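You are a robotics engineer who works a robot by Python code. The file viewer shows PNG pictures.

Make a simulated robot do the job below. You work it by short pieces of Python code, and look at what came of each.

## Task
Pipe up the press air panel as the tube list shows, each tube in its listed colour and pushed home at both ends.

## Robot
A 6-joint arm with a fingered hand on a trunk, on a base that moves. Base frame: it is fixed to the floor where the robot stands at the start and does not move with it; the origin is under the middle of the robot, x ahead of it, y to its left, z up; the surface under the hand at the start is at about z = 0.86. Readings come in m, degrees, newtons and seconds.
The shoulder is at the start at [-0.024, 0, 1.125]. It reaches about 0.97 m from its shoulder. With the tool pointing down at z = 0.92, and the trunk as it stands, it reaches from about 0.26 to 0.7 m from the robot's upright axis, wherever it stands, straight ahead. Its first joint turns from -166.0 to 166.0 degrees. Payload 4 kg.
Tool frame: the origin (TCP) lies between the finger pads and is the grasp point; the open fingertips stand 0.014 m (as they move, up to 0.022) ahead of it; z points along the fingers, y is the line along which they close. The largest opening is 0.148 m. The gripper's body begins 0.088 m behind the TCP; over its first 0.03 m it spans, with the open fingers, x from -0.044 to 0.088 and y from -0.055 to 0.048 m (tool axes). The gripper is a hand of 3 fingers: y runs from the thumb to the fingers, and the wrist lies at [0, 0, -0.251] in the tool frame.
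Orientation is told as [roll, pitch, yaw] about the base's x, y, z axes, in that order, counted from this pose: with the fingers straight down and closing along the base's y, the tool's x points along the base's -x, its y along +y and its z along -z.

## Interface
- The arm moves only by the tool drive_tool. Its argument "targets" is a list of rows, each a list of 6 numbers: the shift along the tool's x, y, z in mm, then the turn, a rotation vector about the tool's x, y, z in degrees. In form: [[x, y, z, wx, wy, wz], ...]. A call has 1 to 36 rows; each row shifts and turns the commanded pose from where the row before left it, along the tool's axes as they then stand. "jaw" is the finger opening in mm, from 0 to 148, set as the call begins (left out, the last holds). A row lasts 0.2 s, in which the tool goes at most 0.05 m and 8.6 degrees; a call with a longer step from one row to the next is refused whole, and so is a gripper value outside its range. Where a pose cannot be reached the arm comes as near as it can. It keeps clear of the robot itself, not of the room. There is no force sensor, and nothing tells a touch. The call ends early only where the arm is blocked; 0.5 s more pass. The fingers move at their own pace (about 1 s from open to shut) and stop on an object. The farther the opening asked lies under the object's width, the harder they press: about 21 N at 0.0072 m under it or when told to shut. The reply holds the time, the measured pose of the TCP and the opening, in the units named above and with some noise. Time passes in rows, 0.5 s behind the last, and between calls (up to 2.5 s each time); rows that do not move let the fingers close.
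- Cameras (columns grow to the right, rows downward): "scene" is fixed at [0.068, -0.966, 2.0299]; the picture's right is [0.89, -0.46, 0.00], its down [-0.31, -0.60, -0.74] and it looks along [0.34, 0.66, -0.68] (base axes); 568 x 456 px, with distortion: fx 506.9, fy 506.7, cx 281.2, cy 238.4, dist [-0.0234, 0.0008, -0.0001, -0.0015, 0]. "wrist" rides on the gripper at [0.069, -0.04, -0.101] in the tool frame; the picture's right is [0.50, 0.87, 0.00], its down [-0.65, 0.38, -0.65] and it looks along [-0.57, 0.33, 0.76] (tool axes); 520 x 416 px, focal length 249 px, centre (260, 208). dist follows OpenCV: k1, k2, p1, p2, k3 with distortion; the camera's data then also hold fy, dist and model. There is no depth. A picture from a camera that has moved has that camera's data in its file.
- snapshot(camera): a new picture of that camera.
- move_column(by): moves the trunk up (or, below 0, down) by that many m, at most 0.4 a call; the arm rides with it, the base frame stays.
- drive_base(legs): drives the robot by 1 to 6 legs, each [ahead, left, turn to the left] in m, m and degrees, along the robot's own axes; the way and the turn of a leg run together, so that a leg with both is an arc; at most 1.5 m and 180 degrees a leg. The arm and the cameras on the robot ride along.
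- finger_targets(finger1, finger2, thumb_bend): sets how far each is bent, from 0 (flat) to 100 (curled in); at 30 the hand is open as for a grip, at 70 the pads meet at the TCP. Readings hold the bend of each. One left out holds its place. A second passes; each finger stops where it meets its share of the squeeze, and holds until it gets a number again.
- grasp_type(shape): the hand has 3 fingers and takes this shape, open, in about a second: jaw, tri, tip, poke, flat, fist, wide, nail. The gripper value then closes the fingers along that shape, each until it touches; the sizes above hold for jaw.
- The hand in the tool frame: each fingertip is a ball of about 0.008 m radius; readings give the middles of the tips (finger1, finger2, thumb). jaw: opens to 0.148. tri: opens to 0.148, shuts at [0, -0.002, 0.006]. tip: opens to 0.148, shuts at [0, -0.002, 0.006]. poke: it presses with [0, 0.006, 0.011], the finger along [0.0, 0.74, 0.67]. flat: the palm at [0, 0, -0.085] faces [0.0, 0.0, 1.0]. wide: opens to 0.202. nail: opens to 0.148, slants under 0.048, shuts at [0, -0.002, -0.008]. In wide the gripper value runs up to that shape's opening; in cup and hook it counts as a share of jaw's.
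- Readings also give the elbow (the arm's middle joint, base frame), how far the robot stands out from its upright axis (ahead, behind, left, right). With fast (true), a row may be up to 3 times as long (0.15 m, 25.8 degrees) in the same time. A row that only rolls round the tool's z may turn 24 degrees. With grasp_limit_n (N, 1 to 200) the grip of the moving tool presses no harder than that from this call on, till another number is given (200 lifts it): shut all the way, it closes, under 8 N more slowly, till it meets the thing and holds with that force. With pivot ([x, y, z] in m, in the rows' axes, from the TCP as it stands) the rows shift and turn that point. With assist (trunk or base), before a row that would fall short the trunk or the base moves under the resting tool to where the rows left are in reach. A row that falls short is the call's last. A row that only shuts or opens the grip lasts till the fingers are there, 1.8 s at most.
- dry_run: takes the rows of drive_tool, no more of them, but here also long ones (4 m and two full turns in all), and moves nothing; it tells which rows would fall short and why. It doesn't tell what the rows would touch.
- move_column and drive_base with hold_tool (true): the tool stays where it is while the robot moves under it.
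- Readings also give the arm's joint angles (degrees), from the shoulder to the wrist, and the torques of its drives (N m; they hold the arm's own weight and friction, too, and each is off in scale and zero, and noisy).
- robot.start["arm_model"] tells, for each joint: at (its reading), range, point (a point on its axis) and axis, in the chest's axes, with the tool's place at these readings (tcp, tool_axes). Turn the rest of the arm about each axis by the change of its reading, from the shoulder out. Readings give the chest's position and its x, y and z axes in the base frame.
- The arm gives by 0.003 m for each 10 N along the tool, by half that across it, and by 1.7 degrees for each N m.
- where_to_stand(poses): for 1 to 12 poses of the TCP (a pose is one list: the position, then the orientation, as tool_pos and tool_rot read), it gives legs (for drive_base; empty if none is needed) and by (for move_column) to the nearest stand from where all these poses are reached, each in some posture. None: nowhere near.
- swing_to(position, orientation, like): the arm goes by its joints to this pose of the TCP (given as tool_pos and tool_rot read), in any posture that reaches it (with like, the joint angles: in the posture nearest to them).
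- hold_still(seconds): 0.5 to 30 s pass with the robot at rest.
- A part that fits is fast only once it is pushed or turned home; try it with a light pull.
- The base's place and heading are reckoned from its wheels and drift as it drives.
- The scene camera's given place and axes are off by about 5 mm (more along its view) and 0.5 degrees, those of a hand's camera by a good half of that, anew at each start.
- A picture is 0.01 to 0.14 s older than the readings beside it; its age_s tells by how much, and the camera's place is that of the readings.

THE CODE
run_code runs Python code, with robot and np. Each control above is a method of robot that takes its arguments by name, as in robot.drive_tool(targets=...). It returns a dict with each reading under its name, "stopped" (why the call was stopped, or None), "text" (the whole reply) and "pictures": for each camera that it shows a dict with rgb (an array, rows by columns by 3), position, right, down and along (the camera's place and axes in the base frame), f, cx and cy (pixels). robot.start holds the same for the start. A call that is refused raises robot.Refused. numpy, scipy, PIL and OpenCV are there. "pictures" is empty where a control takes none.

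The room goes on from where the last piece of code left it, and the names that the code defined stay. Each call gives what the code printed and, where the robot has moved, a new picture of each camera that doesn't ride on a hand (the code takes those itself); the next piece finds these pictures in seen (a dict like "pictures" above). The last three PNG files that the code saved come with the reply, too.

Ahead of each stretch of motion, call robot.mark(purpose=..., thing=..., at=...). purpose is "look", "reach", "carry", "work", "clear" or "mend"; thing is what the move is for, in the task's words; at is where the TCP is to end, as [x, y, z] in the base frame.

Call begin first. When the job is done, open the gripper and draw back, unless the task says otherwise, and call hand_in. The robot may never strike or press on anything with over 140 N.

Request:
begin()

```text
The code runs in /workdir/runs/start0.
time: 0.0
tool_pos: [0.3295, 0.1025, 1.3411]
tool_rot: [0.1, 0.0, -0.1]
opening: 0.1479
shape: jaw
bend: [30.0, 30.0, 30.0]
fingertips: [[0.071, 0.0411, 0.0056], [-0.0713, 0.0408, 0.0062], [0.0001, -0.0818, 0.0061]]
joint angles: [-19.3, -7.9, 0.0, 81.6, -2.5, 99.1, -71.2]
joint torques: [-0.24, -8.77, -1.03, -7.07, 0.1, 0.13, 0.12]
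elbow: [0.0109, -0.0077, 1.5001]
trunk travel left (down, up): [-0.275, 0.042]
robot x, y, heading: [0.001, 0.002, -0.1]
stands out: [0.413, 0.278, 0.349, 0.26]
chest position: [-0.0545, 0.0002, 1.1298]
chest axes: [[0.9912, 0.0, -0.1322], [0.0, 1.0, 0.0], [0.1322, 0.0, 0.9912]]
at 0 s; pictures: scene
```

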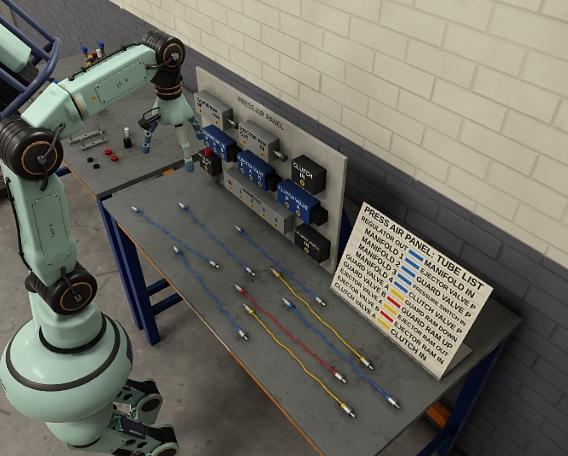

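```python
import pprint
from PIL import Image
import cv2
print(robot.start.keys())
for k,v in robot.start.items():
    if k not in('pictures','text'): print(k, v)
s=robot.snapshot(camera='scene'); w=robot.snapshot(camera='wrist')
print(s['text']); print(w['text'])
ps=s['pictures']['scene']; pw=w['pictures']['wrist']
print({k:v for k,v in ps.items() if k!='rgb'})
print({k:v for k,v in pw.items() if k!='rgb'})
def up(img,name,box=None,k=3):
    im=Image.fromarray(np.asarray(img).astype(np.uint8))
    if box: im=im.crop(box)
    im=im.resize((int(im.width*k),int(im.height*k)),Image.LANCZOS); im.save(name)
up(ps['rgb'],'s.png',k=2.5)
up(ps['rgb'],'list.png',(320,190,510,390),6)
up(pw['rgb'],'w.png',k=2.5)
```

```text
dict_keys(['stopped', 'text', 'time', 'tool_pos', 'tool_rot', 'opening', 'shape', 'bend', 'fingertips', 'joint angles', 'joint torques', 'elbow', 'trunk travel left (down, up)', 'robot x, y, heading', 'stands out', 'chest position', 'chest axes', 'pictures', 'arm_model'])
stopped None
time 0.0
tool_pos [0.3295, 0.1025, 1.3411]
tool_rot [0.1, 0.0, -0.1]
opening 0.1479
shape jaw
bend [30.0, 30.0, 30.0]
fingertips [[0.071, 0.0411, 0.0056], [-0.0713, 0.0408, 0.0062], [0.0001, -0.0818, 0.0061]]
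joint angles [-19.3, -7.9, 0.0, 81.6, -2.5, 99.1, -71.2]
joint torques [-0.24, -8.77, -1.03, -7.07, 0.1, 0.13, 0.12]
elbow [0.0109, -0.0077, 1.5001]
trunk travel left (down, up) [-0.275, 0.042]
robot x, y, heading [0.001, 0.002, -0.1]
stands out [0.413, 0.278, 0.349, 0.26]
chest position [-0.0545, 0.0002, 1.1298]
chest axes [[0.9912, 0.0, -0.1322], [0.0, 1.0, 0.0], [0.1322, 0.0, 0.9912]]
arm_model {'at': [-19.31, -7.95, 0.0, 81.61, -2.52, 99.12, -71.19], 'range': [[-164.0, 164.0], [-84.0, 118.0], [0.0, 0.0], [2.0, 147.0], [-164.0, 164.0], [-115.0, 115.0], [-172.0, 172.0]], 'point': [[0.03, 0.0, -0.1675], [0.03, 0.0, 0.0], [0.0153, -0.0051, 0.1112], [0.0167, -0.0047, 0.3761], [0.1067, 0.0269, 0.4437], [0.3196, 0.1014, 0.5098], [0.3289, 0.1015, 0.4404]], 'axis': [[0.0, 0.0, -1.0], [-0.3306, 0.9438, 0.0], [0.0, 0.0, 0.0], [-0.3306, 0.9438, 0.0], [0.9056, 0.3173, 0.2814], [-0.3187, 0.9469, -0.0421], [0.1328, 0.0006, -0.9911]], 'slides': [False, False, False, False, False, False, False], 'tcp': [0.3529, 0.1016, 0.2613], 'tool_axes': [[-0.9911, 0.001, -0.1328], [0.001, 1.0, 0.0007], [0.1328, 0.0006, -0.9911]]}
taken
taken
{'position': array([ 0.068 , -0.966 ,  2.0299]), 'right': array([ 0.8902, -0.4556,  0.    ]), 'down': array([-0.3076, -0.601 , -0.7376]), 'along': array([ 0.3361,  0.6566, -0.6752]), 'f': 506.9, 'cx': 281.2, 'cy': 238.4, 'fy': 506.7, 'dist': array([-0.0234,  0.0008, -0.0001, -0.0015,  0.    ]), 'model': 'radial', 'age_s': 0.019}
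{'position': array([0.2625, 0.0626, 1.4433]), 'right': array([-4.995e-01,  8.663e-01,  6.000e-04]), 'down': array([0.6552, 0.3772, 0.6545]), 'along': array([ 0.5667,  0.3274, -0.7561]), 'f': 248.9, 'cx': 260.0, 'cy': 208.0, 'age_s': 0.034}
at 0 s; pictures: s.png, list.png, w.png
```

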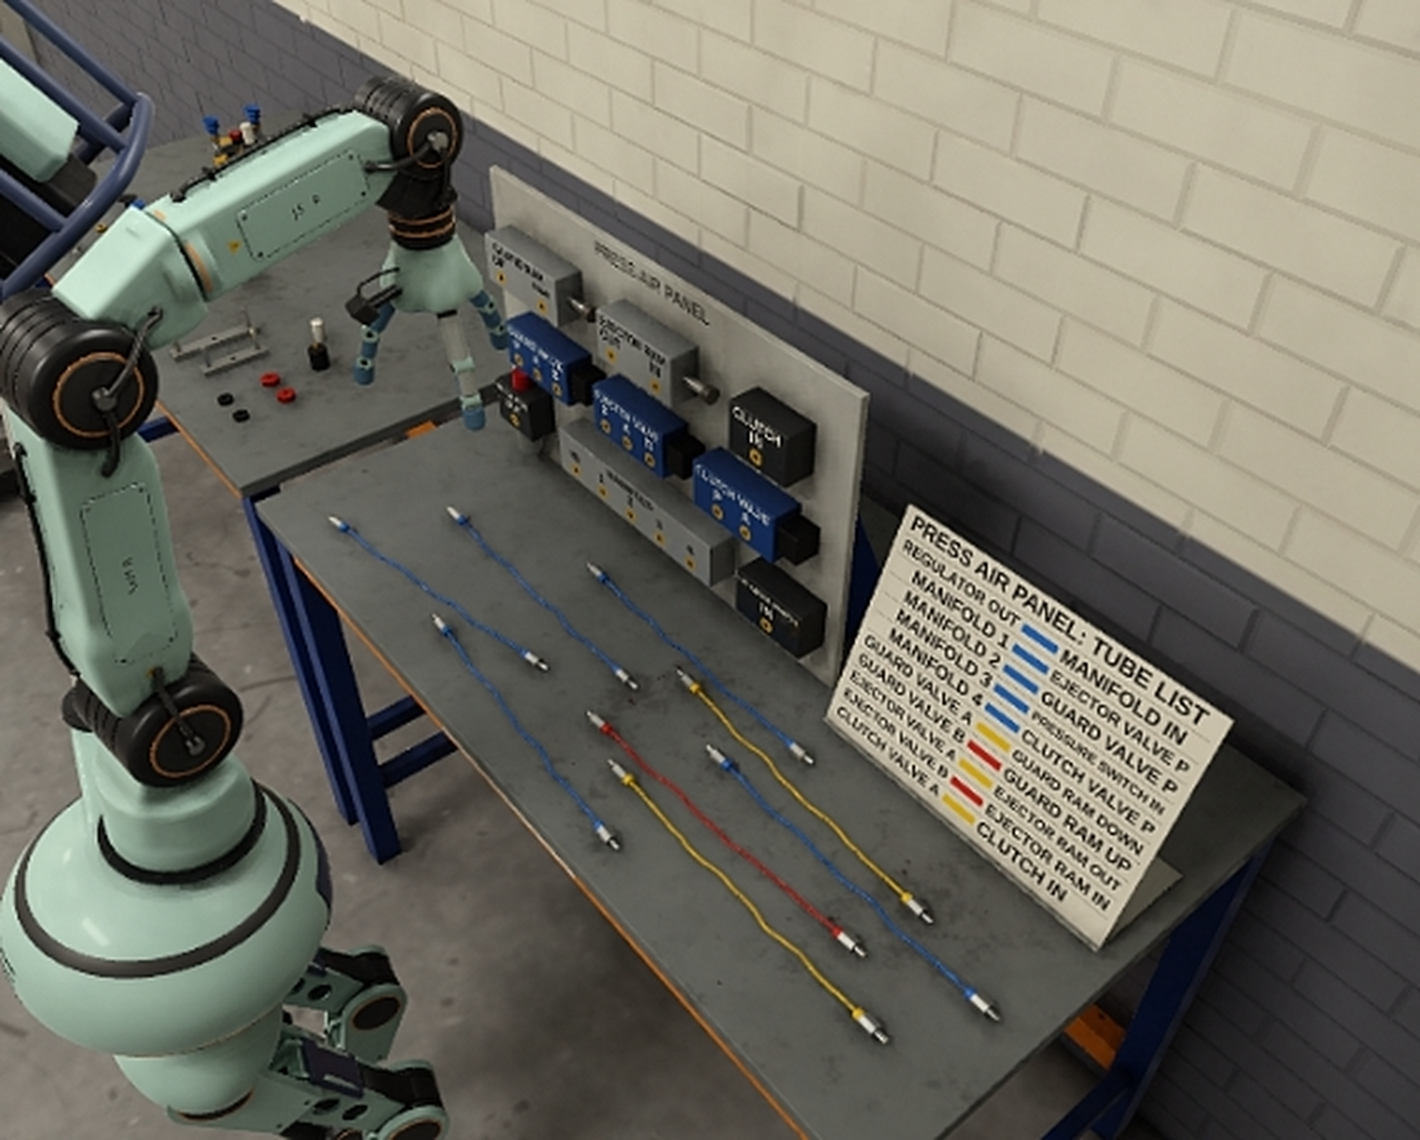

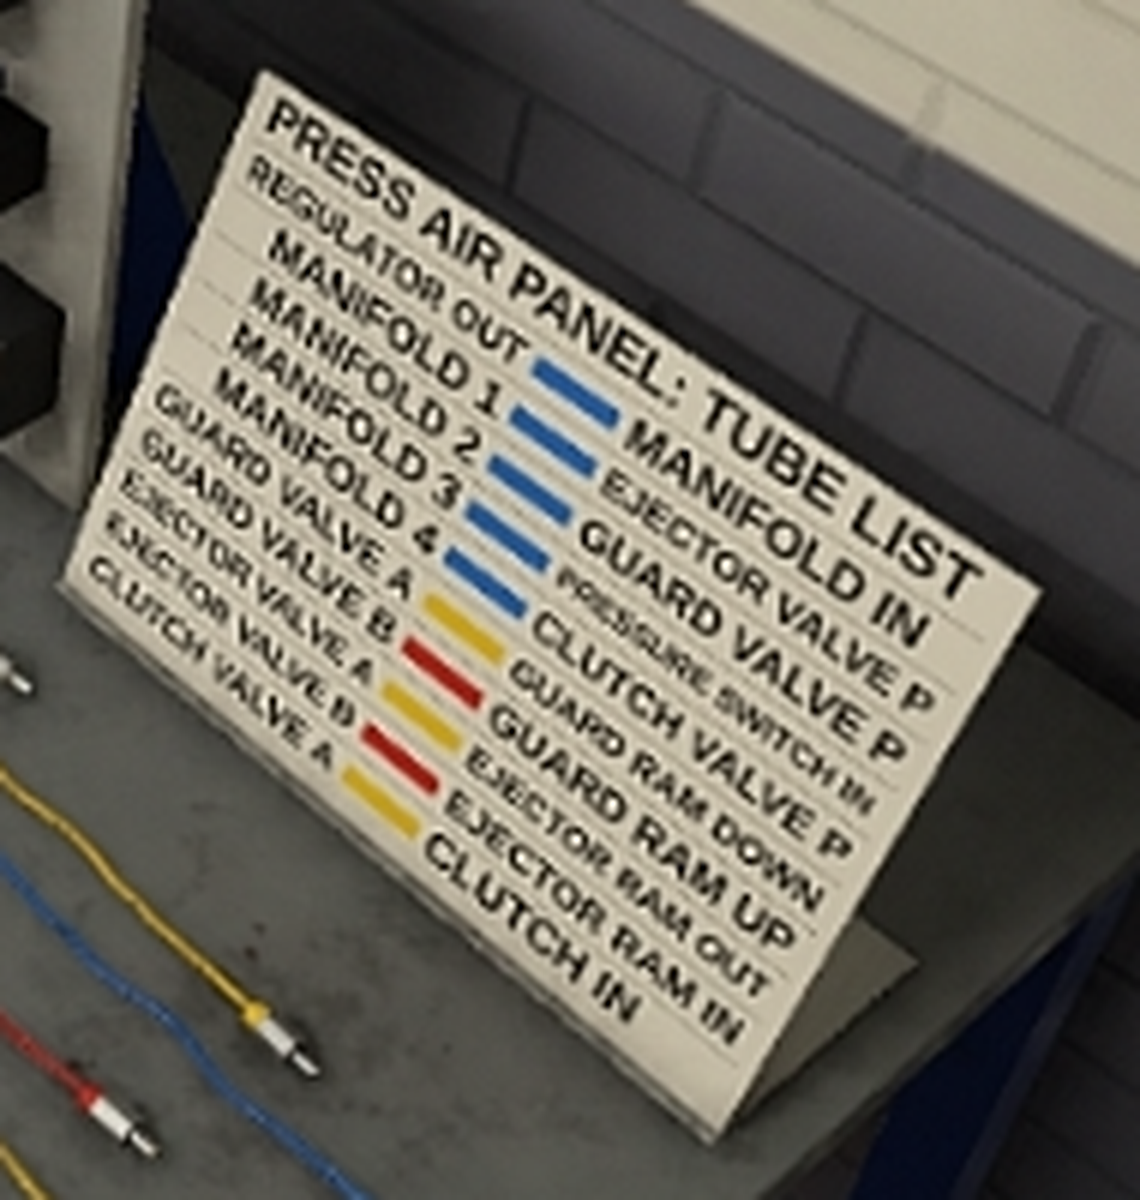

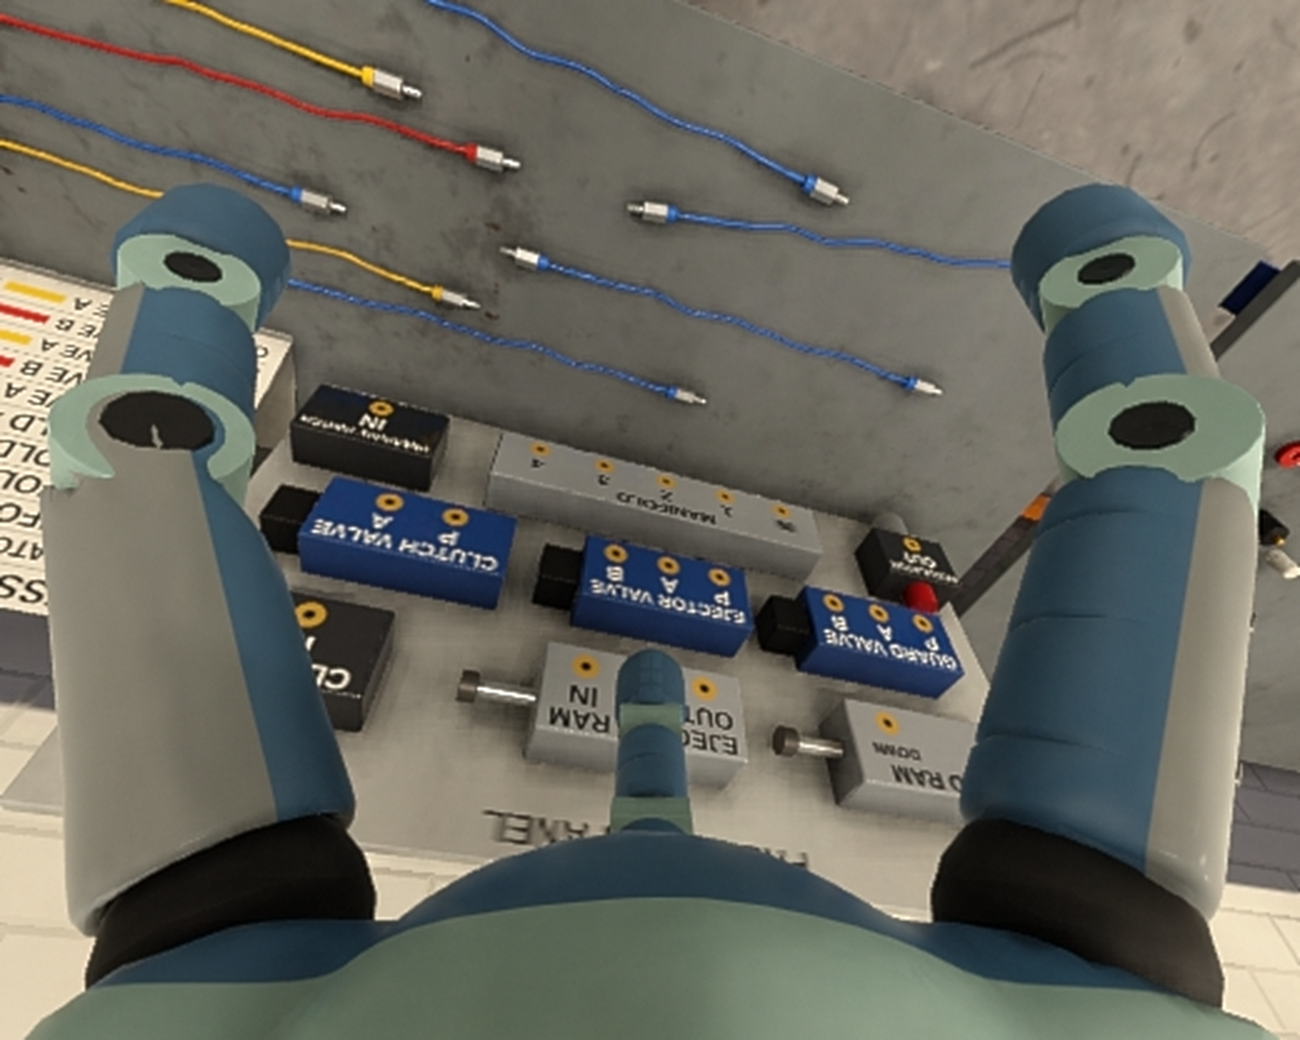

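```python
def avg(cam,n=8):
    P=[robot.snapshot(camera=cam)['pictures'][cam] for _ in range(n)]
    p=dict(P[-1]); p['rgb']=np.mean([np.asarray(q['rgb'],float) for q in P],0)
    for k in ('position','right','down','along'): p[k]=np.mean([q[k] for q in P],0)
    return p
S0=avg('scene'); W0=avg('wrist')
up(S0['rgb'],'a.png',(170,50,370,290),5.5)
up(S0['rgb'],'b.png',(90,170,540,456),3)
up(W0['rgb'][::-1,::-1],'c.png',None,2.8)
```

```text
at 0 s; pictures: a.png, b.png, c.png
```

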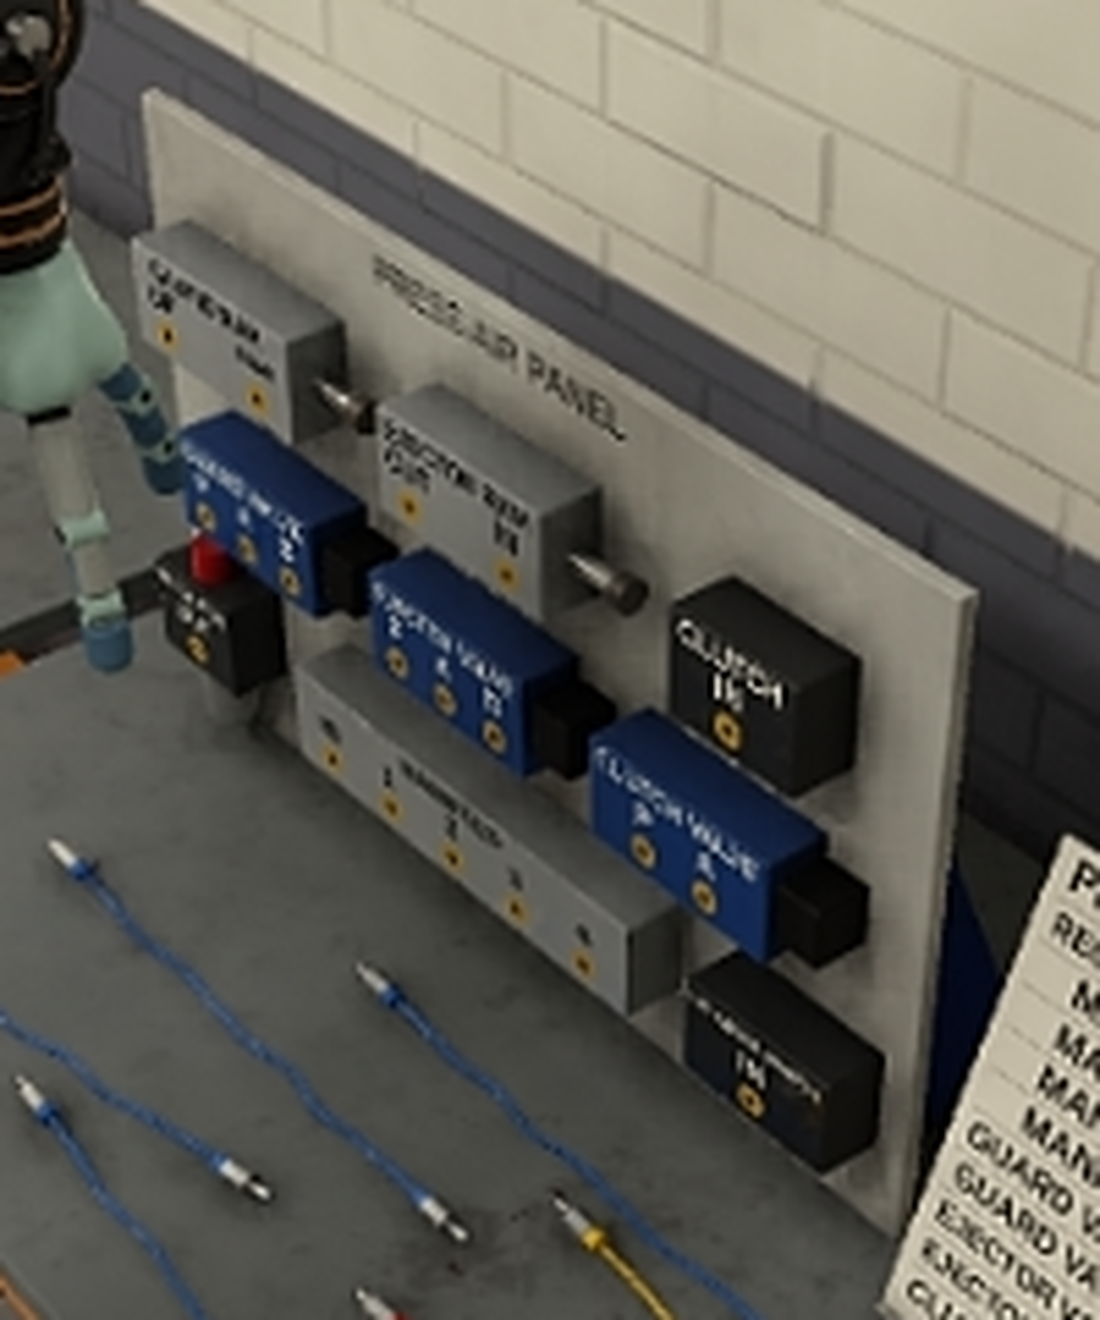

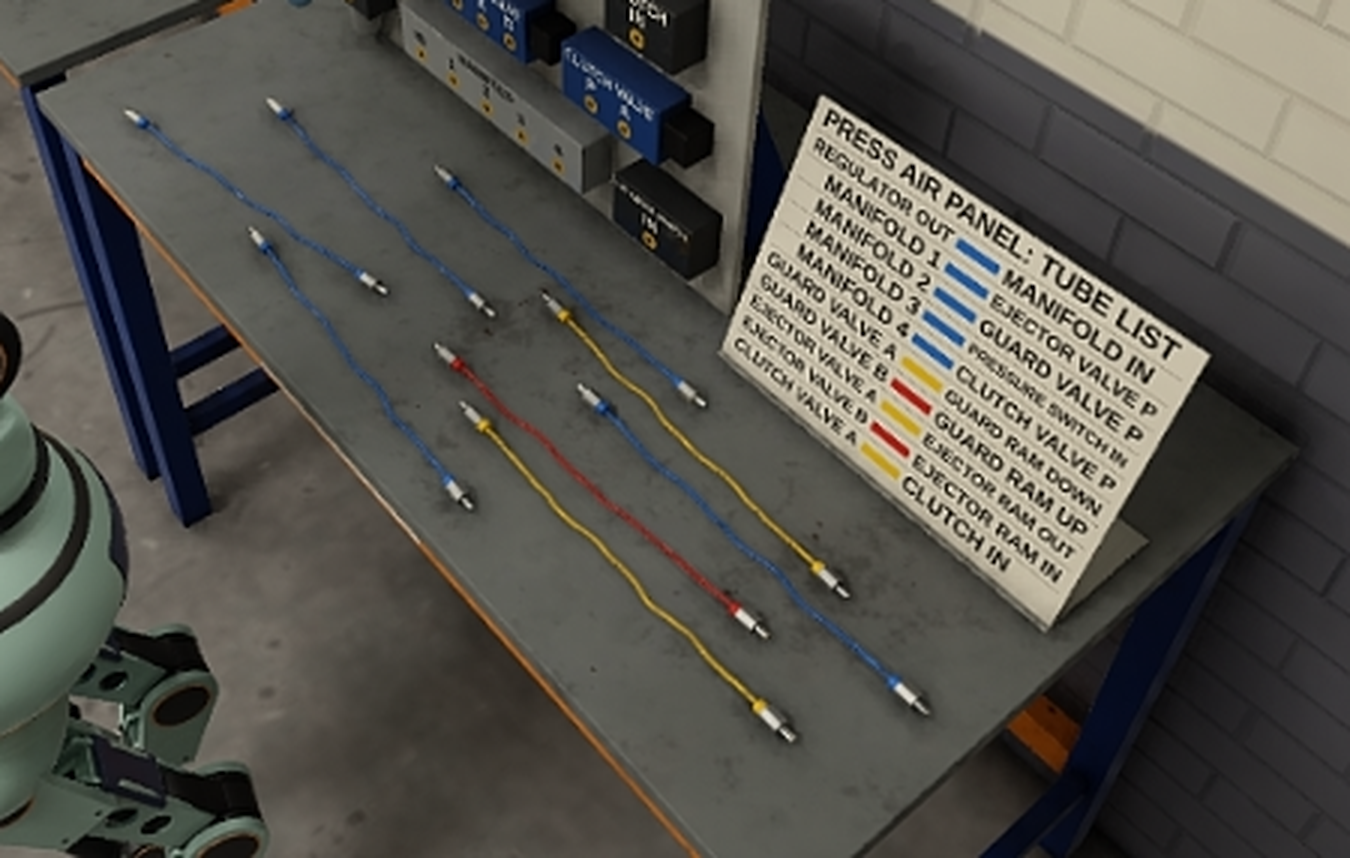

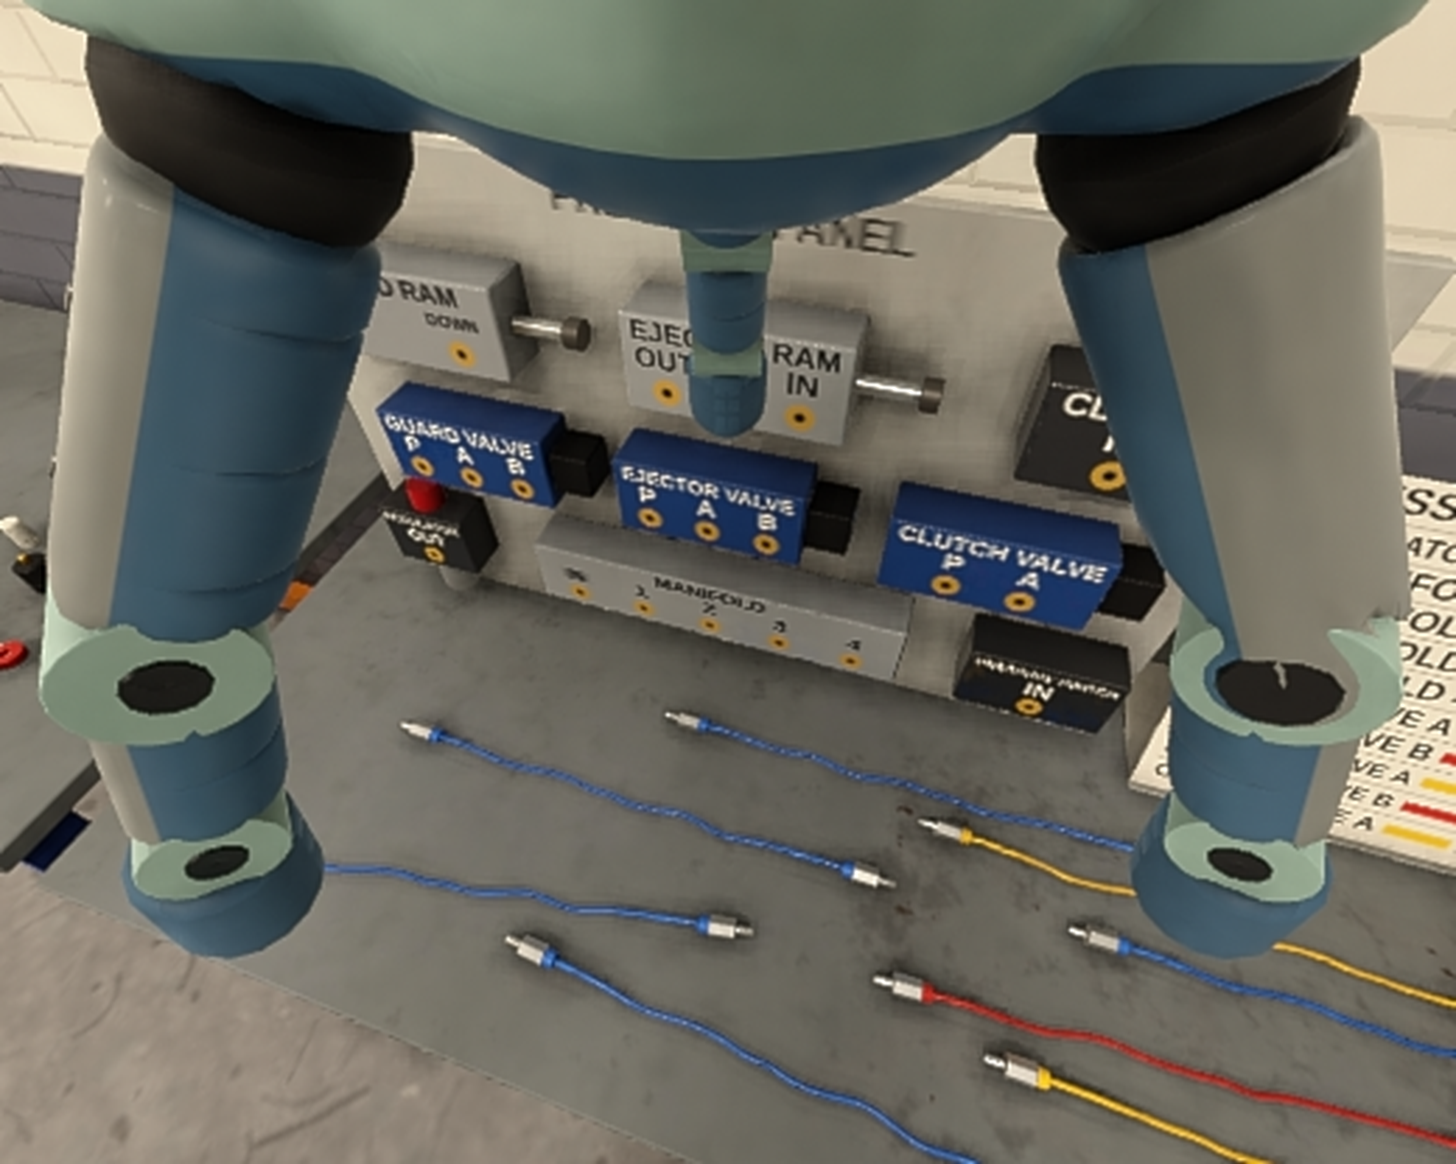

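```python
from scipy.spatial.transform import Rotation as Rot
from scipy.optimize import least_squares
def ray(p,u,v):
    if 'dist' in p:
        K=np.array([[p['f'],0,p['cx']],[0,p.get('fy',p['f']),p['cy']],[0,0,1]])
        x,y=cv2.undistortPoints(np.array([[[u,v]]],float),K,np.array(p['dist'],float))[0,0]
    else: x,y=(u-p['cx'])/p['f'],(v-p['cy'])/p['f']
    d=x*p['right']+y*p['down']+p['along']; return d/np.linalg.norm(d)
def onz(p,u,v,z):
    d=ray(p,u,v); return p['position']+d*(z-p['position'][2])/d[2]
def proj(p,X):
    X=np.atleast_2d(X)-p['position']; c=np.stack([X@p['right'],X@p['down'],X@p['along']],1)
    x=c[:,0]/c[:,2]; y=c[:,1]/c[:,2]
    if 'dist' in p:
        k1,k2,p1,p2,k3=p['dist']; r=x*x+y*y; f=1+k1*r+k2*r*r
        x,y=x*f+2*p1*x*y+p2*(r+2*x*x), y*f+p1*(r+2*y*y)+2*p2*x*y
    return np.stack([p['cx']+p['f']*x,p['cy']+p.get('fy',p['f'])*y],1)
def tri(obs):
    A=np.zeros((3,3));b=np.zeros(3)
    for p,u,v in obs:
        d=ray(p,u,v);M=np.eye(3)-np.outer(d,d);A+=M;b+=M@p['position']
    X=np.linalg.solve(A,b)
    return X,[np.round(proj(p,X)[0]-[u,v],1) for p,u,v in obs]
np.set_printoptions(precision=4,suppress=True,linewidth=160)
B=lambda x,y:(90+x/3-.5,170+y/3-.5)
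for n,(x,y) in dict(c1=(38,97),c2=(1297,450),e1=(705,857),e2=(860,857),list1=(722,355),list2=(1045,630)).items(): print(n,onz(S0,*B(x,y),0.86))
tips={'b1':((125,112),(387,292)),'b2':((267,99),(494,315)),'b3':((436,167),(706,405)),'b4':((250,229),(473,508)),'y1':((542,291),(848,596)),'b5':((579,385),(928,713)),'r1':((435,345),(769,637)),'y2':((461,403),(795,740))}
for n,(a,b) in tips.items():
    A_,B_=onz(S0,*B(*a),0.867),onz(S0,*B(*b),0.867); print(n,A_,B_,np.linalg.norm(A_-B_))
Aa=lambda x,y:(170+x/5.5-.5,50+y/5.5-.5)
Cc=lambda x,y:(519-(x/2.8-.5),415-(y/2.8-.5))
pp={'GD':((257,399),(461,354)),'EO':((409,506),(667,392)),'EI':((506,574),(799,417)),'CI':((727,731),(1107,475)),
'GP':((205,517),(422,466)),'GA':((247,549),(472,477)),'GB':((289,582),(522,489)),'EP':((398,662),(650,518)),'EA':((444,698),(707,531)),'EB':((493,736),(766,544)),
'CP':((642,852),(945,585)),'CA':((703,897),(1019,602)),'RO':((198,650),(434,555)),'MI':((332,759),(581,592)),'M1':((391,806),(644,608)),'M2':((452,857),(710,625)),'M3':((516,909),(779,642)),'M4':((582,964),(850,661)),'PS':((749,1102),(1028,707))}
P0={}
for n,(a,c) in pp.items():
    X,e=tri([(S0,*Aa(*a)),(W0,*Cc(*c))]); P0[n]=X; print(n,X,e)
```

```text
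c1 [0.1498 0.6541 0.86  ]
c2 [ 1.1177 -0.4628  0.86  ]
e1 [ 0.3987 -0.5427  0.86  ]
e2 [ 0.5062 -0.5983  0.86  ]
list1 [ 0.682  -0.0988  0.86  ]
list2 [ 0.7669 -0.5059  0.86  ]
b1 [0.2373 0.5662 0.867 ] [0.4068 0.1362 0.867 ] 0.4621867520886197
b2 [0.3994 0.5116 0.867 ] [0.4942 0.0536 0.867 ] 0.46774928487826006
b3 [0.5338 0.2998 0.867 ] [ 0.6297 -0.1538  0.867 ] 0.4635694324536227
b4 [0.3074 0.2972 0.867 ] [ 0.3728 -0.162   0.867 ] 0.4638485602037099
y1 [0.5546 0.0622 0.867 ] [ 0.6294 -0.4009  0.867 ] 0.46914498147537537
b5 [ 0.5295 -0.0731  0.867 ] [ 0.6241 -0.5256  0.867 ] 0.4623501534944285
r1 [0.4222 0.0427 0.867 ] [ 0.5449 -0.4037  0.867 ] 0.46296730885186166
y2 [ 0.4145 -0.0406  0.867 ] [ 0.5122 -0.495   0.867 ] 0.46483240042339213
GD [0.5523 0.4472 1.1843] [array([0.1, 2.3]), array([1.6, 3.7])]
EO [0.5809 0.2918 1.1885] [array([-0.4,  2.2]), array([0.6, 3.8])]
EI [0.5999 0.206  1.1879] [array([-0.5,  2.1]), array([0.2, 3.7])]
CI [0.6396 0.0292 1.1858] [array([-0.7,  1.8]), array([-0.3,  3.4])]
GP [0.5268 0.5029 1.0796] [array([-0.7,  2. ]), array([0.2, 3.2])]
GA [0.5371 0.4578 1.079 ] [array([-0.7,  1.9]), array([0.1, 3.1])]
GB [0.5474 0.4146 1.0771] [array([-0.8,  1.9]), array([-0.,  3.])]
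EP [0.5733 0.3094 1.0745] [array([-0.9,  1.9]), array([-0.3,  3.2])]
EA [0.5824 0.2636 1.075 ] [array([-0.9,  1.9]), array([-0.3,  3.1])]
EB [0.5929 0.2188 1.0739] [array([-0.9,  1.8]), array([-0.3,  3. ])]
CP [0.6228 0.0905 1.0703] [array([-0.9,  1.6]), array([-0.4,  2.7])]
CA [0.6337 0.0409 1.0704] [array([-1. ,  1.7]), array([-0.4,  2.9])]
RO [0.5155 0.5214 0.9726] [array([-1.2,  1.5]), array([-0.7,  2.5])]
MI [0.5513 0.3791 0.9658] [array([-1.1,  1.4]), array([-0.6,  2.4])]
M1 [0.5663 0.3211 0.9629] [array([-1.2,  1.5]), array([-0.6,  2.5])]
M2 [0.5808 0.2616 0.9599] [array([-1.1,  1.4]), array([-0.6,  2.4])]
M3 [0.5954 0.2012 0.9582] [array([-1.1,  1.4]), array([-0.5,  2.3])]
M4 [0.6092 0.1407 0.956 ] [array([-1.1,  1.4]), array([-0.5,  2.3])]
PS [ 0.6423 -0.0018  0.9516] [array([-1. ,  1.3]), array([-0.5,  2.2])]
at 0 s; pictures: none, as the robot has not moved
```

```python
up(S0['rgb'],'a.png',(0,0,220,220),6)
g=(S0['rgb']/255)**0.55*255
up(g,'b.png',(300,160,568,456),4.5)
up(g,'c.png',(0,190,330,456),4)
```

```text
at 0 s; pictures: a.png, b.png, c.png
```

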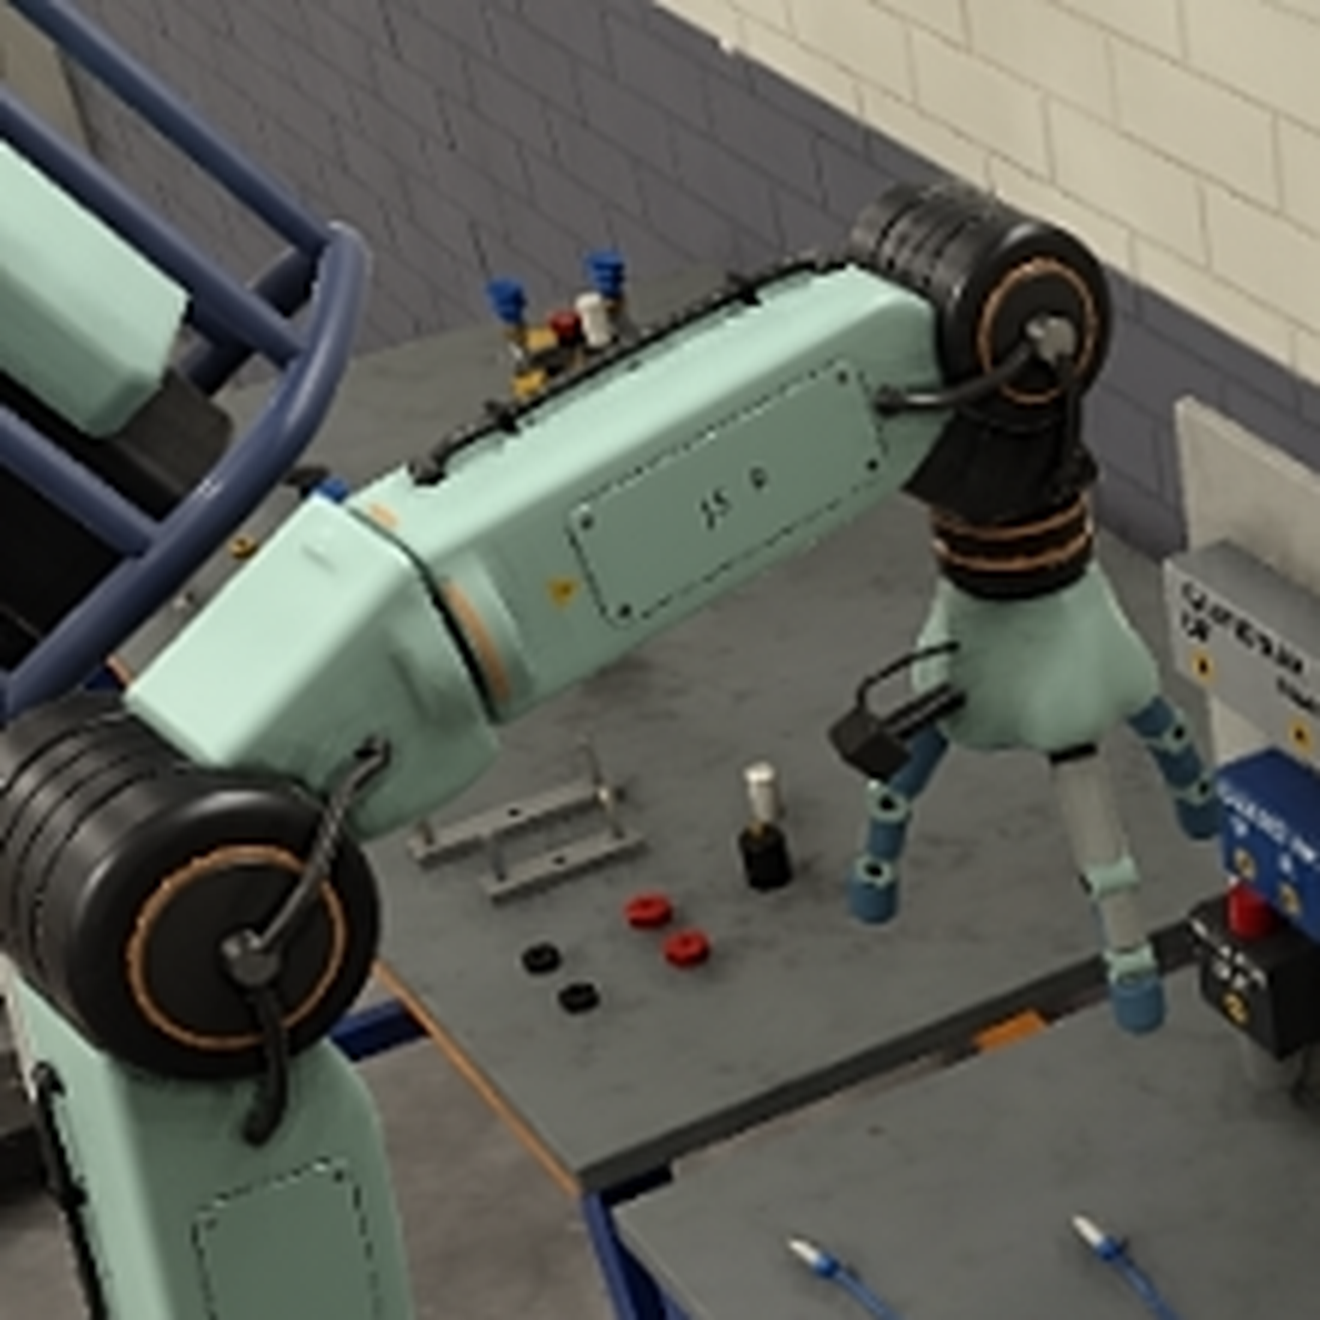

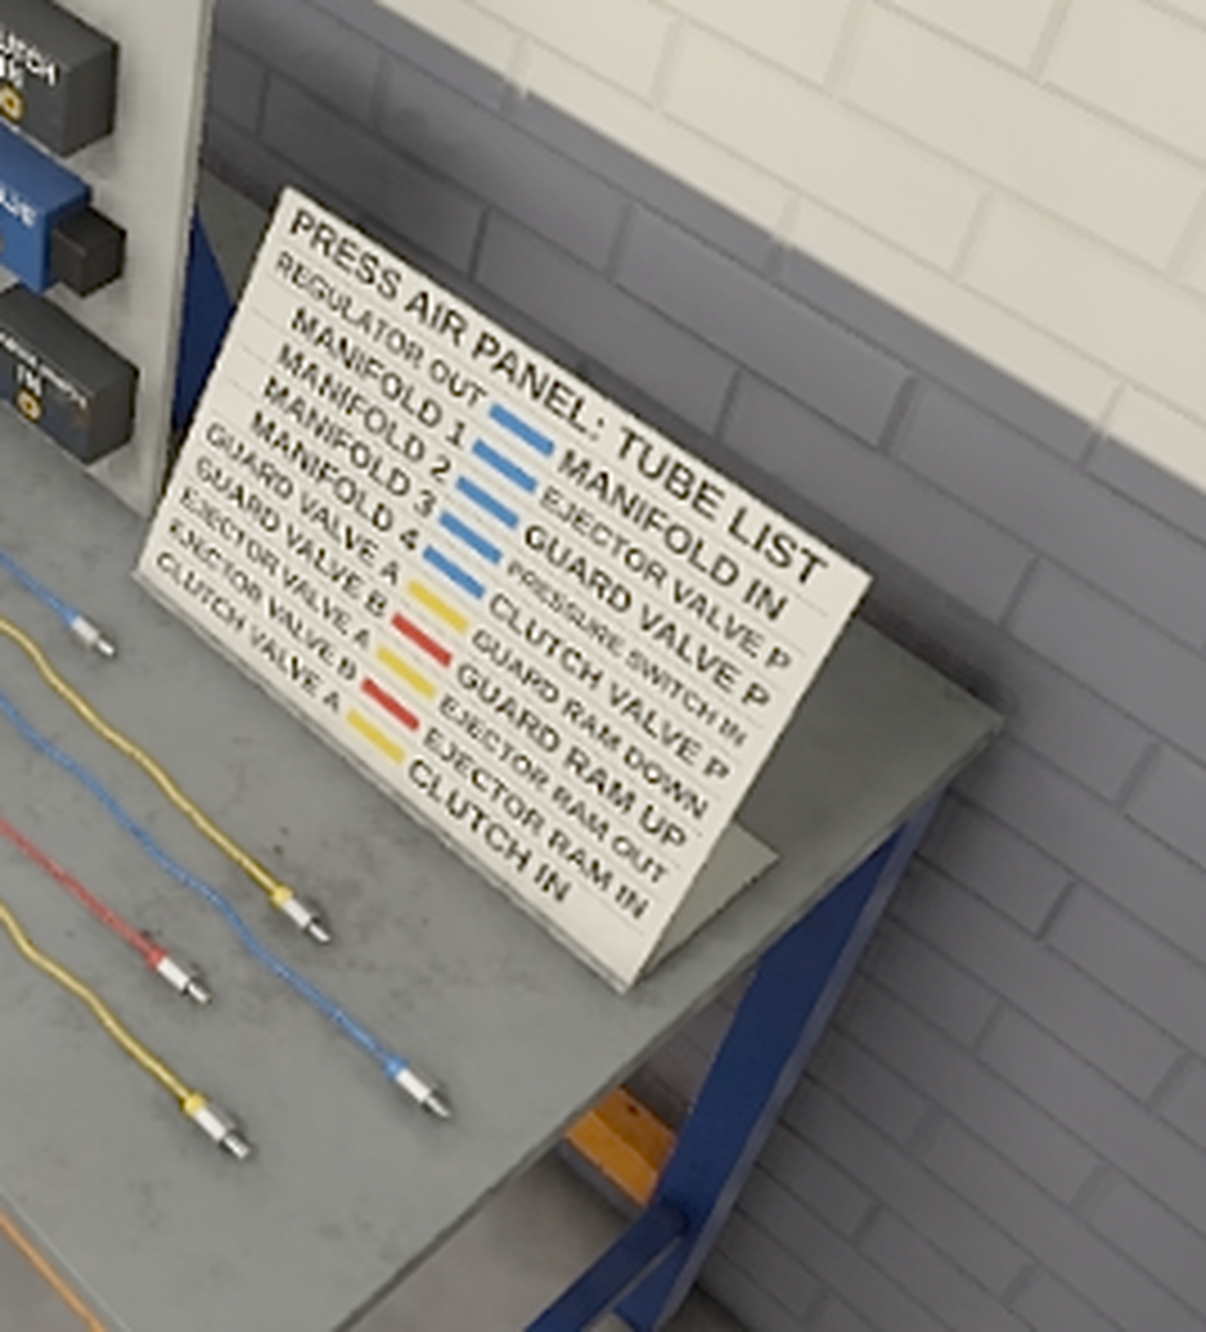

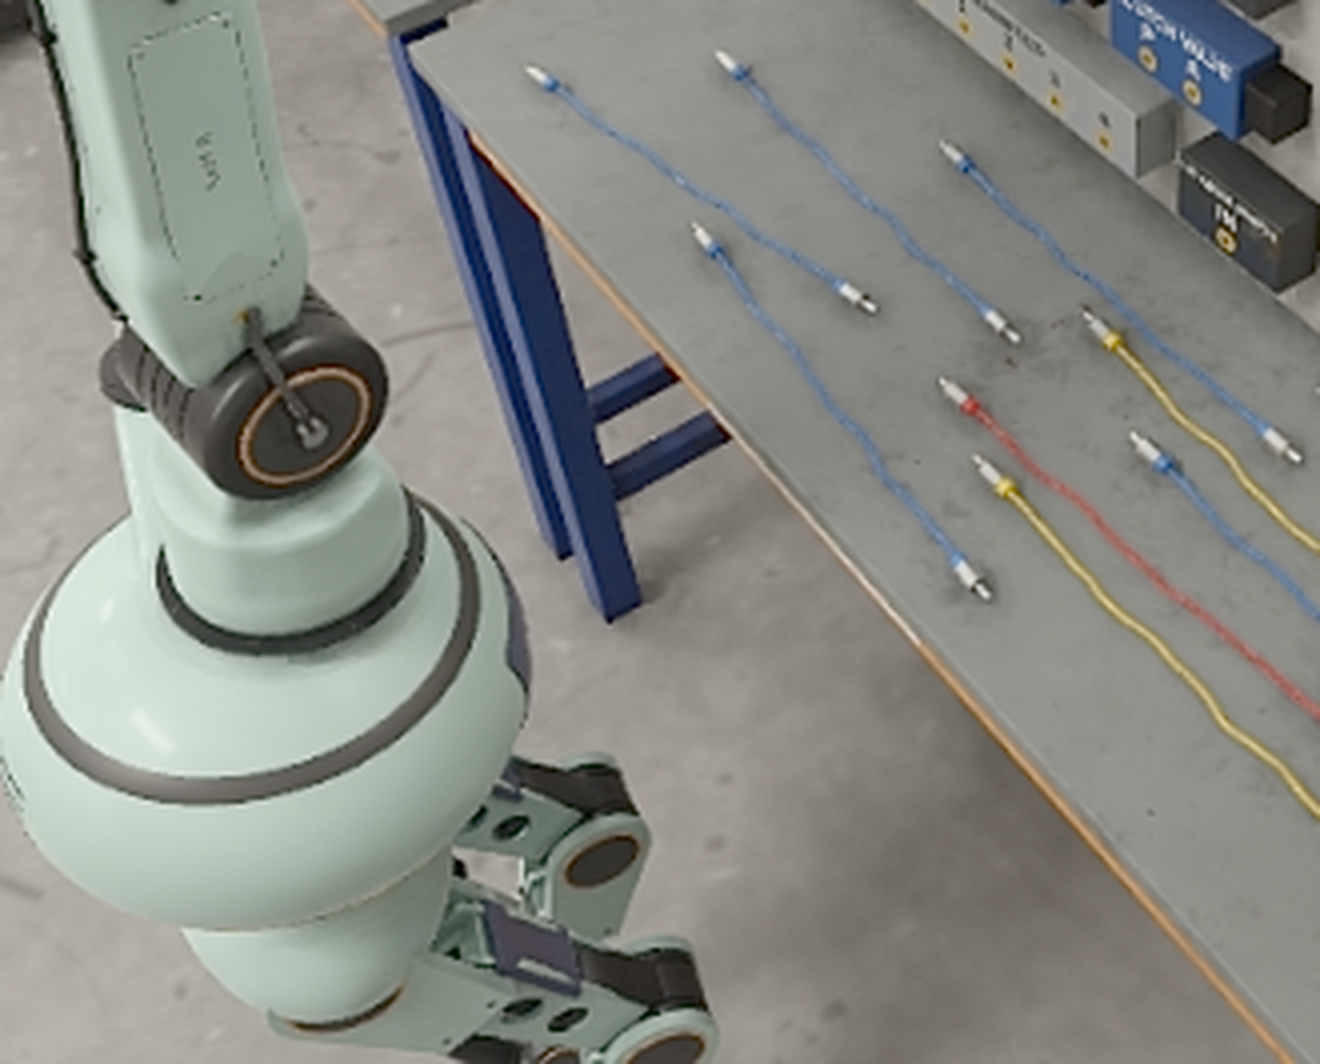

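```python
import json, pickle
R0=np.diag([-1.,1,-1])
def Rof(rpy): return Rot.from_euler('xyz',rpy,degrees=True).as_matrix()@R0
def rpyof(R): return Rot.from_matrix(R@R0.T).as_euler('xyz',degrees=True)
unit=lambda a:np.asarray(a,float)/np.linalg.norm(a)
W=np.array([0,0,1.])
AM=robot.start['arm_model']; JI=[0,1,3,4,5,6]
def fk(q,ch,full=False):
    R=np.eye(3);t=np.zeros(3);pts=[]
    for i in JI:
        a=unit(AM['axis'][i]);p=np.array(AM['point'][i]);Ri=Rot.from_rotvec(a*np.radians(q[i]-AM['at'][i])).as_matrix()
        pts.append(R@p+t)
        t=R@(p-Ri@p)+t;R=R@Ri
    Cp,Ca=ch
    P=Cp+Ca@(R@np.array(AM['tcp'])+t);Rt=Ca@R@np.array(AM['tool_axes']).T
    if full: return P,Rt,[Cp+Ca@x for x in pts]
    return P,Rt
def chest(r): return np.array(r['chest position']),np.array(r['chest axes']).T
CH=chest(robot.start)
print(fk(robot.start['joint angles'],CH))
def ik(P,R,q0,ch):
    def f(x):
        q=np.zeros(7);q[JI]=x;p,r=fk(q,ch);return np.r_[(p-P)*5,Rot.from_matrix(r@R.T).as_rotvec()]
    s=least_squares(f,np.array(q0)[JI]);q=np.zeros(7);q[JI]=s.x;return q,np.linalg.norm(s.fun)
ang=np.radians(12.5);V=np.array([np.cos(ang),np.sin(ang),0]);U=np.array([-np.sin(ang),np.cos(ang),0])
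def T(v,u,z): return v*V+u*U+z*W
def vuz(X): X=np.asarray(X);return np.stack([X@V,X@U,X@W],-1)
def Rgrip(d,th):
    th=np.radians(th);d=unit(d);z=np.sin(th)*d-np.cos(th)*W;y=-(np.cos(th)*d+np.sin(th)*W);return np.stack([np.cross(y,z),y,z],1)
from scipy.spatial.transform import Slerp
def track(poses,q,ch,n=8):
    P,R=fk(q,ch);R=Rot.from_matrix(R).as_matrix()
    for name,P2,R2 in poses:
        sl=Slerp([0,1],Rot.from_matrix([R,R2]))
        for s in np.linspace(0,1,n+1)[1:]: q,e=ik(P+(P2-P)*s,sl(s).as_matrix(),q,ch)
        print(name,np.round(q[JI]),round(e,3),vuz(fk(q,ch,True)[2][2]));P,R=P2,R2
    return q
for n,X in P0.items(): print(n,vuz(X))
q0=robot.start['joint angles']
track([('mid',T(.5,.25,1.1),Rgrip(V,45)),('b2L',T(.498,.39,.87),Rgrip(U,60)),('RO',T(.6,.4,.97),Rgrip(V,60)),('b2R',T(.5,.05,.87),Rgrip(-U,60)),('MI',T(.6,.255,.96),Rgrip(V,60)),('b4L',T(.363,.2,.87),Rgrip(U,60)),('EP',T(.6,.18,1.075),Rgrip(V,60)),('b3R',T(.58,-.26,.87),Rgrip(-U,60)),('PS',T(.6,-.14,.96),Rgrip(V,60)),('b5L',T(.5,-.2,.87),Rgrip(U,60)),('GU',T(.6,.41,1.19),Rgrip(V,60))],q0,CH)
```

```text
(array([0.3301, 0.1019, 1.3419]), array([[-0.9999,  0.001 ,  0.0002],
       [ 0.0009,  1.    ,  0.0008],
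       [-0.0002,  0.0007, -0.9999]]))
GD [0.636  0.3171 1.1843]
EO [0.6303 0.1592 1.1885]
EI [0.6303 0.0713 1.1879]
CI [ 0.6307 -0.1099  1.1858]
GP [0.6231 0.377  1.0796]
GA [0.6235 0.3307 1.079 ]
GB [0.6241 0.2863 1.0771]
EP [0.6267 0.178  1.0745]
EA [0.6256 0.1313 1.075 ]
EB [0.6262 0.0853 1.0739]
CP [ 0.6276 -0.0464  1.0703]
CA [ 0.6275 -0.0972  1.0704]
RO [0.6162 0.3974 0.9726]
MI [0.6203 0.2508 0.9658]
M1 [0.6224 0.1909 0.9629]
M2 [0.6237 0.1297 0.9599]
M3 [0.6248 0.0676 0.9582]
M4 [0.6252 0.0055 0.956 ]
PS [ 0.6266 -0.1408  0.9516]
mid [-50.  11. 115. -75.  31. -83.] 0.0 [0.1073 0.0609 1.4741]
b2L [ -30.   54.   90. -274.   53.   35.] 0.0 [0.3086 0.0961 1.2766]
RO [ -56.   46.   89. -107.   43.  -48.] 0.0 [0.2184 0.206  1.3324]
b2R [-38.  58.  80. -56.  82. -30.] 0.0 [0.2998 0.1483 1.2536]
MI [ -44.   38.  109. -132.   41.  -28.] 0.0 [0.2302 0.1322 1.3726]
b4L [  -9.   43.  123. -277.   59.    7.] 0.0 [ 0.2879 -0.0192  1.3348]
EP [ -37.   20.  116. -130.   30.  -38.] 0.0 [0.1662 0.0624 1.4455]
b3R [ -8.  59.  74. -74.  65. -44.] 0.0 [ 0.3332 -0.0265  1.2397]
PS [   7.   32.  119. -208.   40.   13.] 0.0 [ 0.2287 -0.0799  1.3912]
b5L [  26.   70.   49. -314.   99.   38.] 0.0 [ 0.2709 -0.2237  1.1713]
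GU [-60.  30.  79. -77.  45. -87.] 0.0 [0.1638 0.1585 1.4138]
at 0 s; pictures: none, as the robot has not moved
```

```python
E1=np.array([np.sqrt(3)/2,.5,0]);E2=np.array([-.5,np.sqrt(3)/2,0]);EZ=np.array([0,0,1.]);GT=np.stack([E1,E2,EZ],1)
def Rgrip(d,th):
    th=np.radians(th);d=unit(d);n=unit(W-(W@d)*d);z=np.sin(th)*d-np.cos(th)*n;e1=np.cos(th)*d+np.sin(th)*n
    return np.stack([e1,np.cross(z,e1),z],1)@GT.T
Ppre=T(.49,.35,.96);Rpre=Rgrip(U,60)
for g6 in(-25,95):
    q1,e=ik(Ppre,Rpre,[-30,50,0,90,-94,-53,g6],CH);print(np.round(q1),e)
track([('b2L',T(.498,.39,.87),Rgrip(U,60)),('RO',T(.6,.4,.97),Rgrip(V,60)),('b2R',T(.5,.05,.87),Rgrip(-U,60)),('MI',T(.6,.255,.96),Rgrip(V,60)),('b4L',T(.363,.2,.87),Rgrip(U,60)),('EP',T(.6,.18,1.075),Rgrip(V,60)),('b3R',T(.58,-.26,.87),Rgrip(-U,60)),('PS',T(.6,-.14,.96),Rgrip(V,60)),('b5L',T(.5,-.2,.87),Rgrip(U,60)),('GA',T(.6,.33,1.08),Rgrip(V,60)),('GU',T(.6,.41,1.19),Rgrip(V,60)),('EI',T(.6,.07,1.19),Rgrip(V,60)),('CI',T(.6,-.11,1.19),Rgrip(V,60))],q1,CH)
for s in np.linspace(0,1,11):
    q=np.array(q0)+(q1-q0)*s;p,r,pts=fk(q,CH,True);print(round(s,1),np.round(q[JI]),vuz(p),vuz(pts[4]),vuz(r[:,2]))
print(robot.where_to_stand(poses=[list(Ppre)+list(rpyof(Rpre))]))
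```

```text
[ -26.   41.    0.   98. -100.  -55.  101.] 9.10568676333355e-12
[ -26.   41.    0.   98. -100.  -55.  101.] 1.7533452985532847e-08
b2L [-30.  54.  90. -94. -53.  95.] 0.0 [0.3086 0.0961 1.2766]
RO [-56.  46.  89.  73. -43.  11.] 0.0 [0.2184 0.206  1.3324]
b2R [-38.  58.  80. 124. -82.  30.] 0.0 [0.2999 0.1482 1.2536]
MI [-44.  38. 109.  48. -41.  32.] 0.0 [0.2303 0.1322 1.3726]
b4L [ -9.  43. 123. -97. -59.  67.] 0.0 [ 0.2879 -0.0192  1.3348]
EP [-37.  20. 116.  50. -30.  22.] 0.0 [0.1662 0.0624 1.4455]
b3R [ -8.  59.  74. 106. -65.  16.] 0.0 [ 0.3332 -0.0266  1.2396]
PS [  7.  32. 119. -28. -40.  73.] 0.0 [ 0.2288 -0.0799  1.3911]
b5L [  26.   70.   49. -134.  -99.   98.] 0.0 [ 0.2709 -0.2237  1.1713]
GA [-52.  30.  99.  77. -38.   2.] 0.0 [0.1819 0.1361 1.4125]
GU [-60.  30.  79. 103. -45. -27.] 0.0 [0.1639 0.1585 1.4137]
EI [-23.   4. 115.  62. -12.   1.] 0.0 [0.0864 0.0068 1.4856]
CI [  4.   5. 113. -74. -15. 125.] 0.0 [ 0.0906 -0.0244  1.483 ]
0.0 [-19.  -8.  82.  -2.  99. -71.] [0.3444 0.0281 1.3419] [0.3443 0.0278 1.5926] [ 0.0003  0.0007 -0.9999]
0.1 [-20.  -3.  83. -12.  84. -54.] [0.4274 0.0022 1.3059] [0.3834 0.0386 1.55  ] [ 0.1754 -0.1455 -0.9736]
0.2 [-21.   2.  85. -22.  68. -37.] [ 0.5059 -0.0149  1.2787] [0.4175 0.05   1.5041] [ 0.3527 -0.2589 -0.8991]
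0.3 [-21.   7.  86. -32.  53. -20.] [ 0.5783 -0.0145  1.2564] [0.4462 0.0617 1.4555] [ 0.5266 -0.304  -0.7938]
0.4 [-22.  12.  88. -41.  37.  -2.] [0.6404 0.0086 1.2331] [0.4694 0.0735 1.4046] [ 0.6821 -0.2592 -0.6837]
0.5 [-23.  17.  90. -51.  22.  15.] [0.6861 0.0546 1.2028] [0.487  0.0851 1.352 ] [ 0.7944 -0.1219 -0.5949]
0.6 [-24.  21.  91. -61.   6.  32.] [0.7079 0.1189 1.162 ] [0.4988 0.0964 1.2985] [ 0.834   0.0896 -0.5443]
0.7 [-24.  26.  93. -71.  -9.  49.] [0.6993 0.1922 1.1109] [0.5049 0.107  1.2444] [ 0.7754  0.3395 -0.5324]
0.8 [-25.  31.  95. -80. -24.  66.] [0.6574 0.2626 1.0545] [0.5054 0.1168 1.1905] [ 0.6064  0.5814 -0.5423]
0.9 [-26.  36.  96. -90. -40.  84.] [0.5847 0.3183 1.0011] [0.5004 0.1255 1.1373] [ 0.3367  0.7691 -0.5432]
1.0 [ -26.   41.   98. -100.  -55.  101.] [0.49 0.35 0.96] [0.4901 0.1329 1.0854] [ 0.     0.866 -0.5  ]
{'stopped': None, 'text': 'legs: []\nby: 0.0', 'legs': [], 'by': 0.0, 'pictures': {}}
at 0 s; pictures: scene
```

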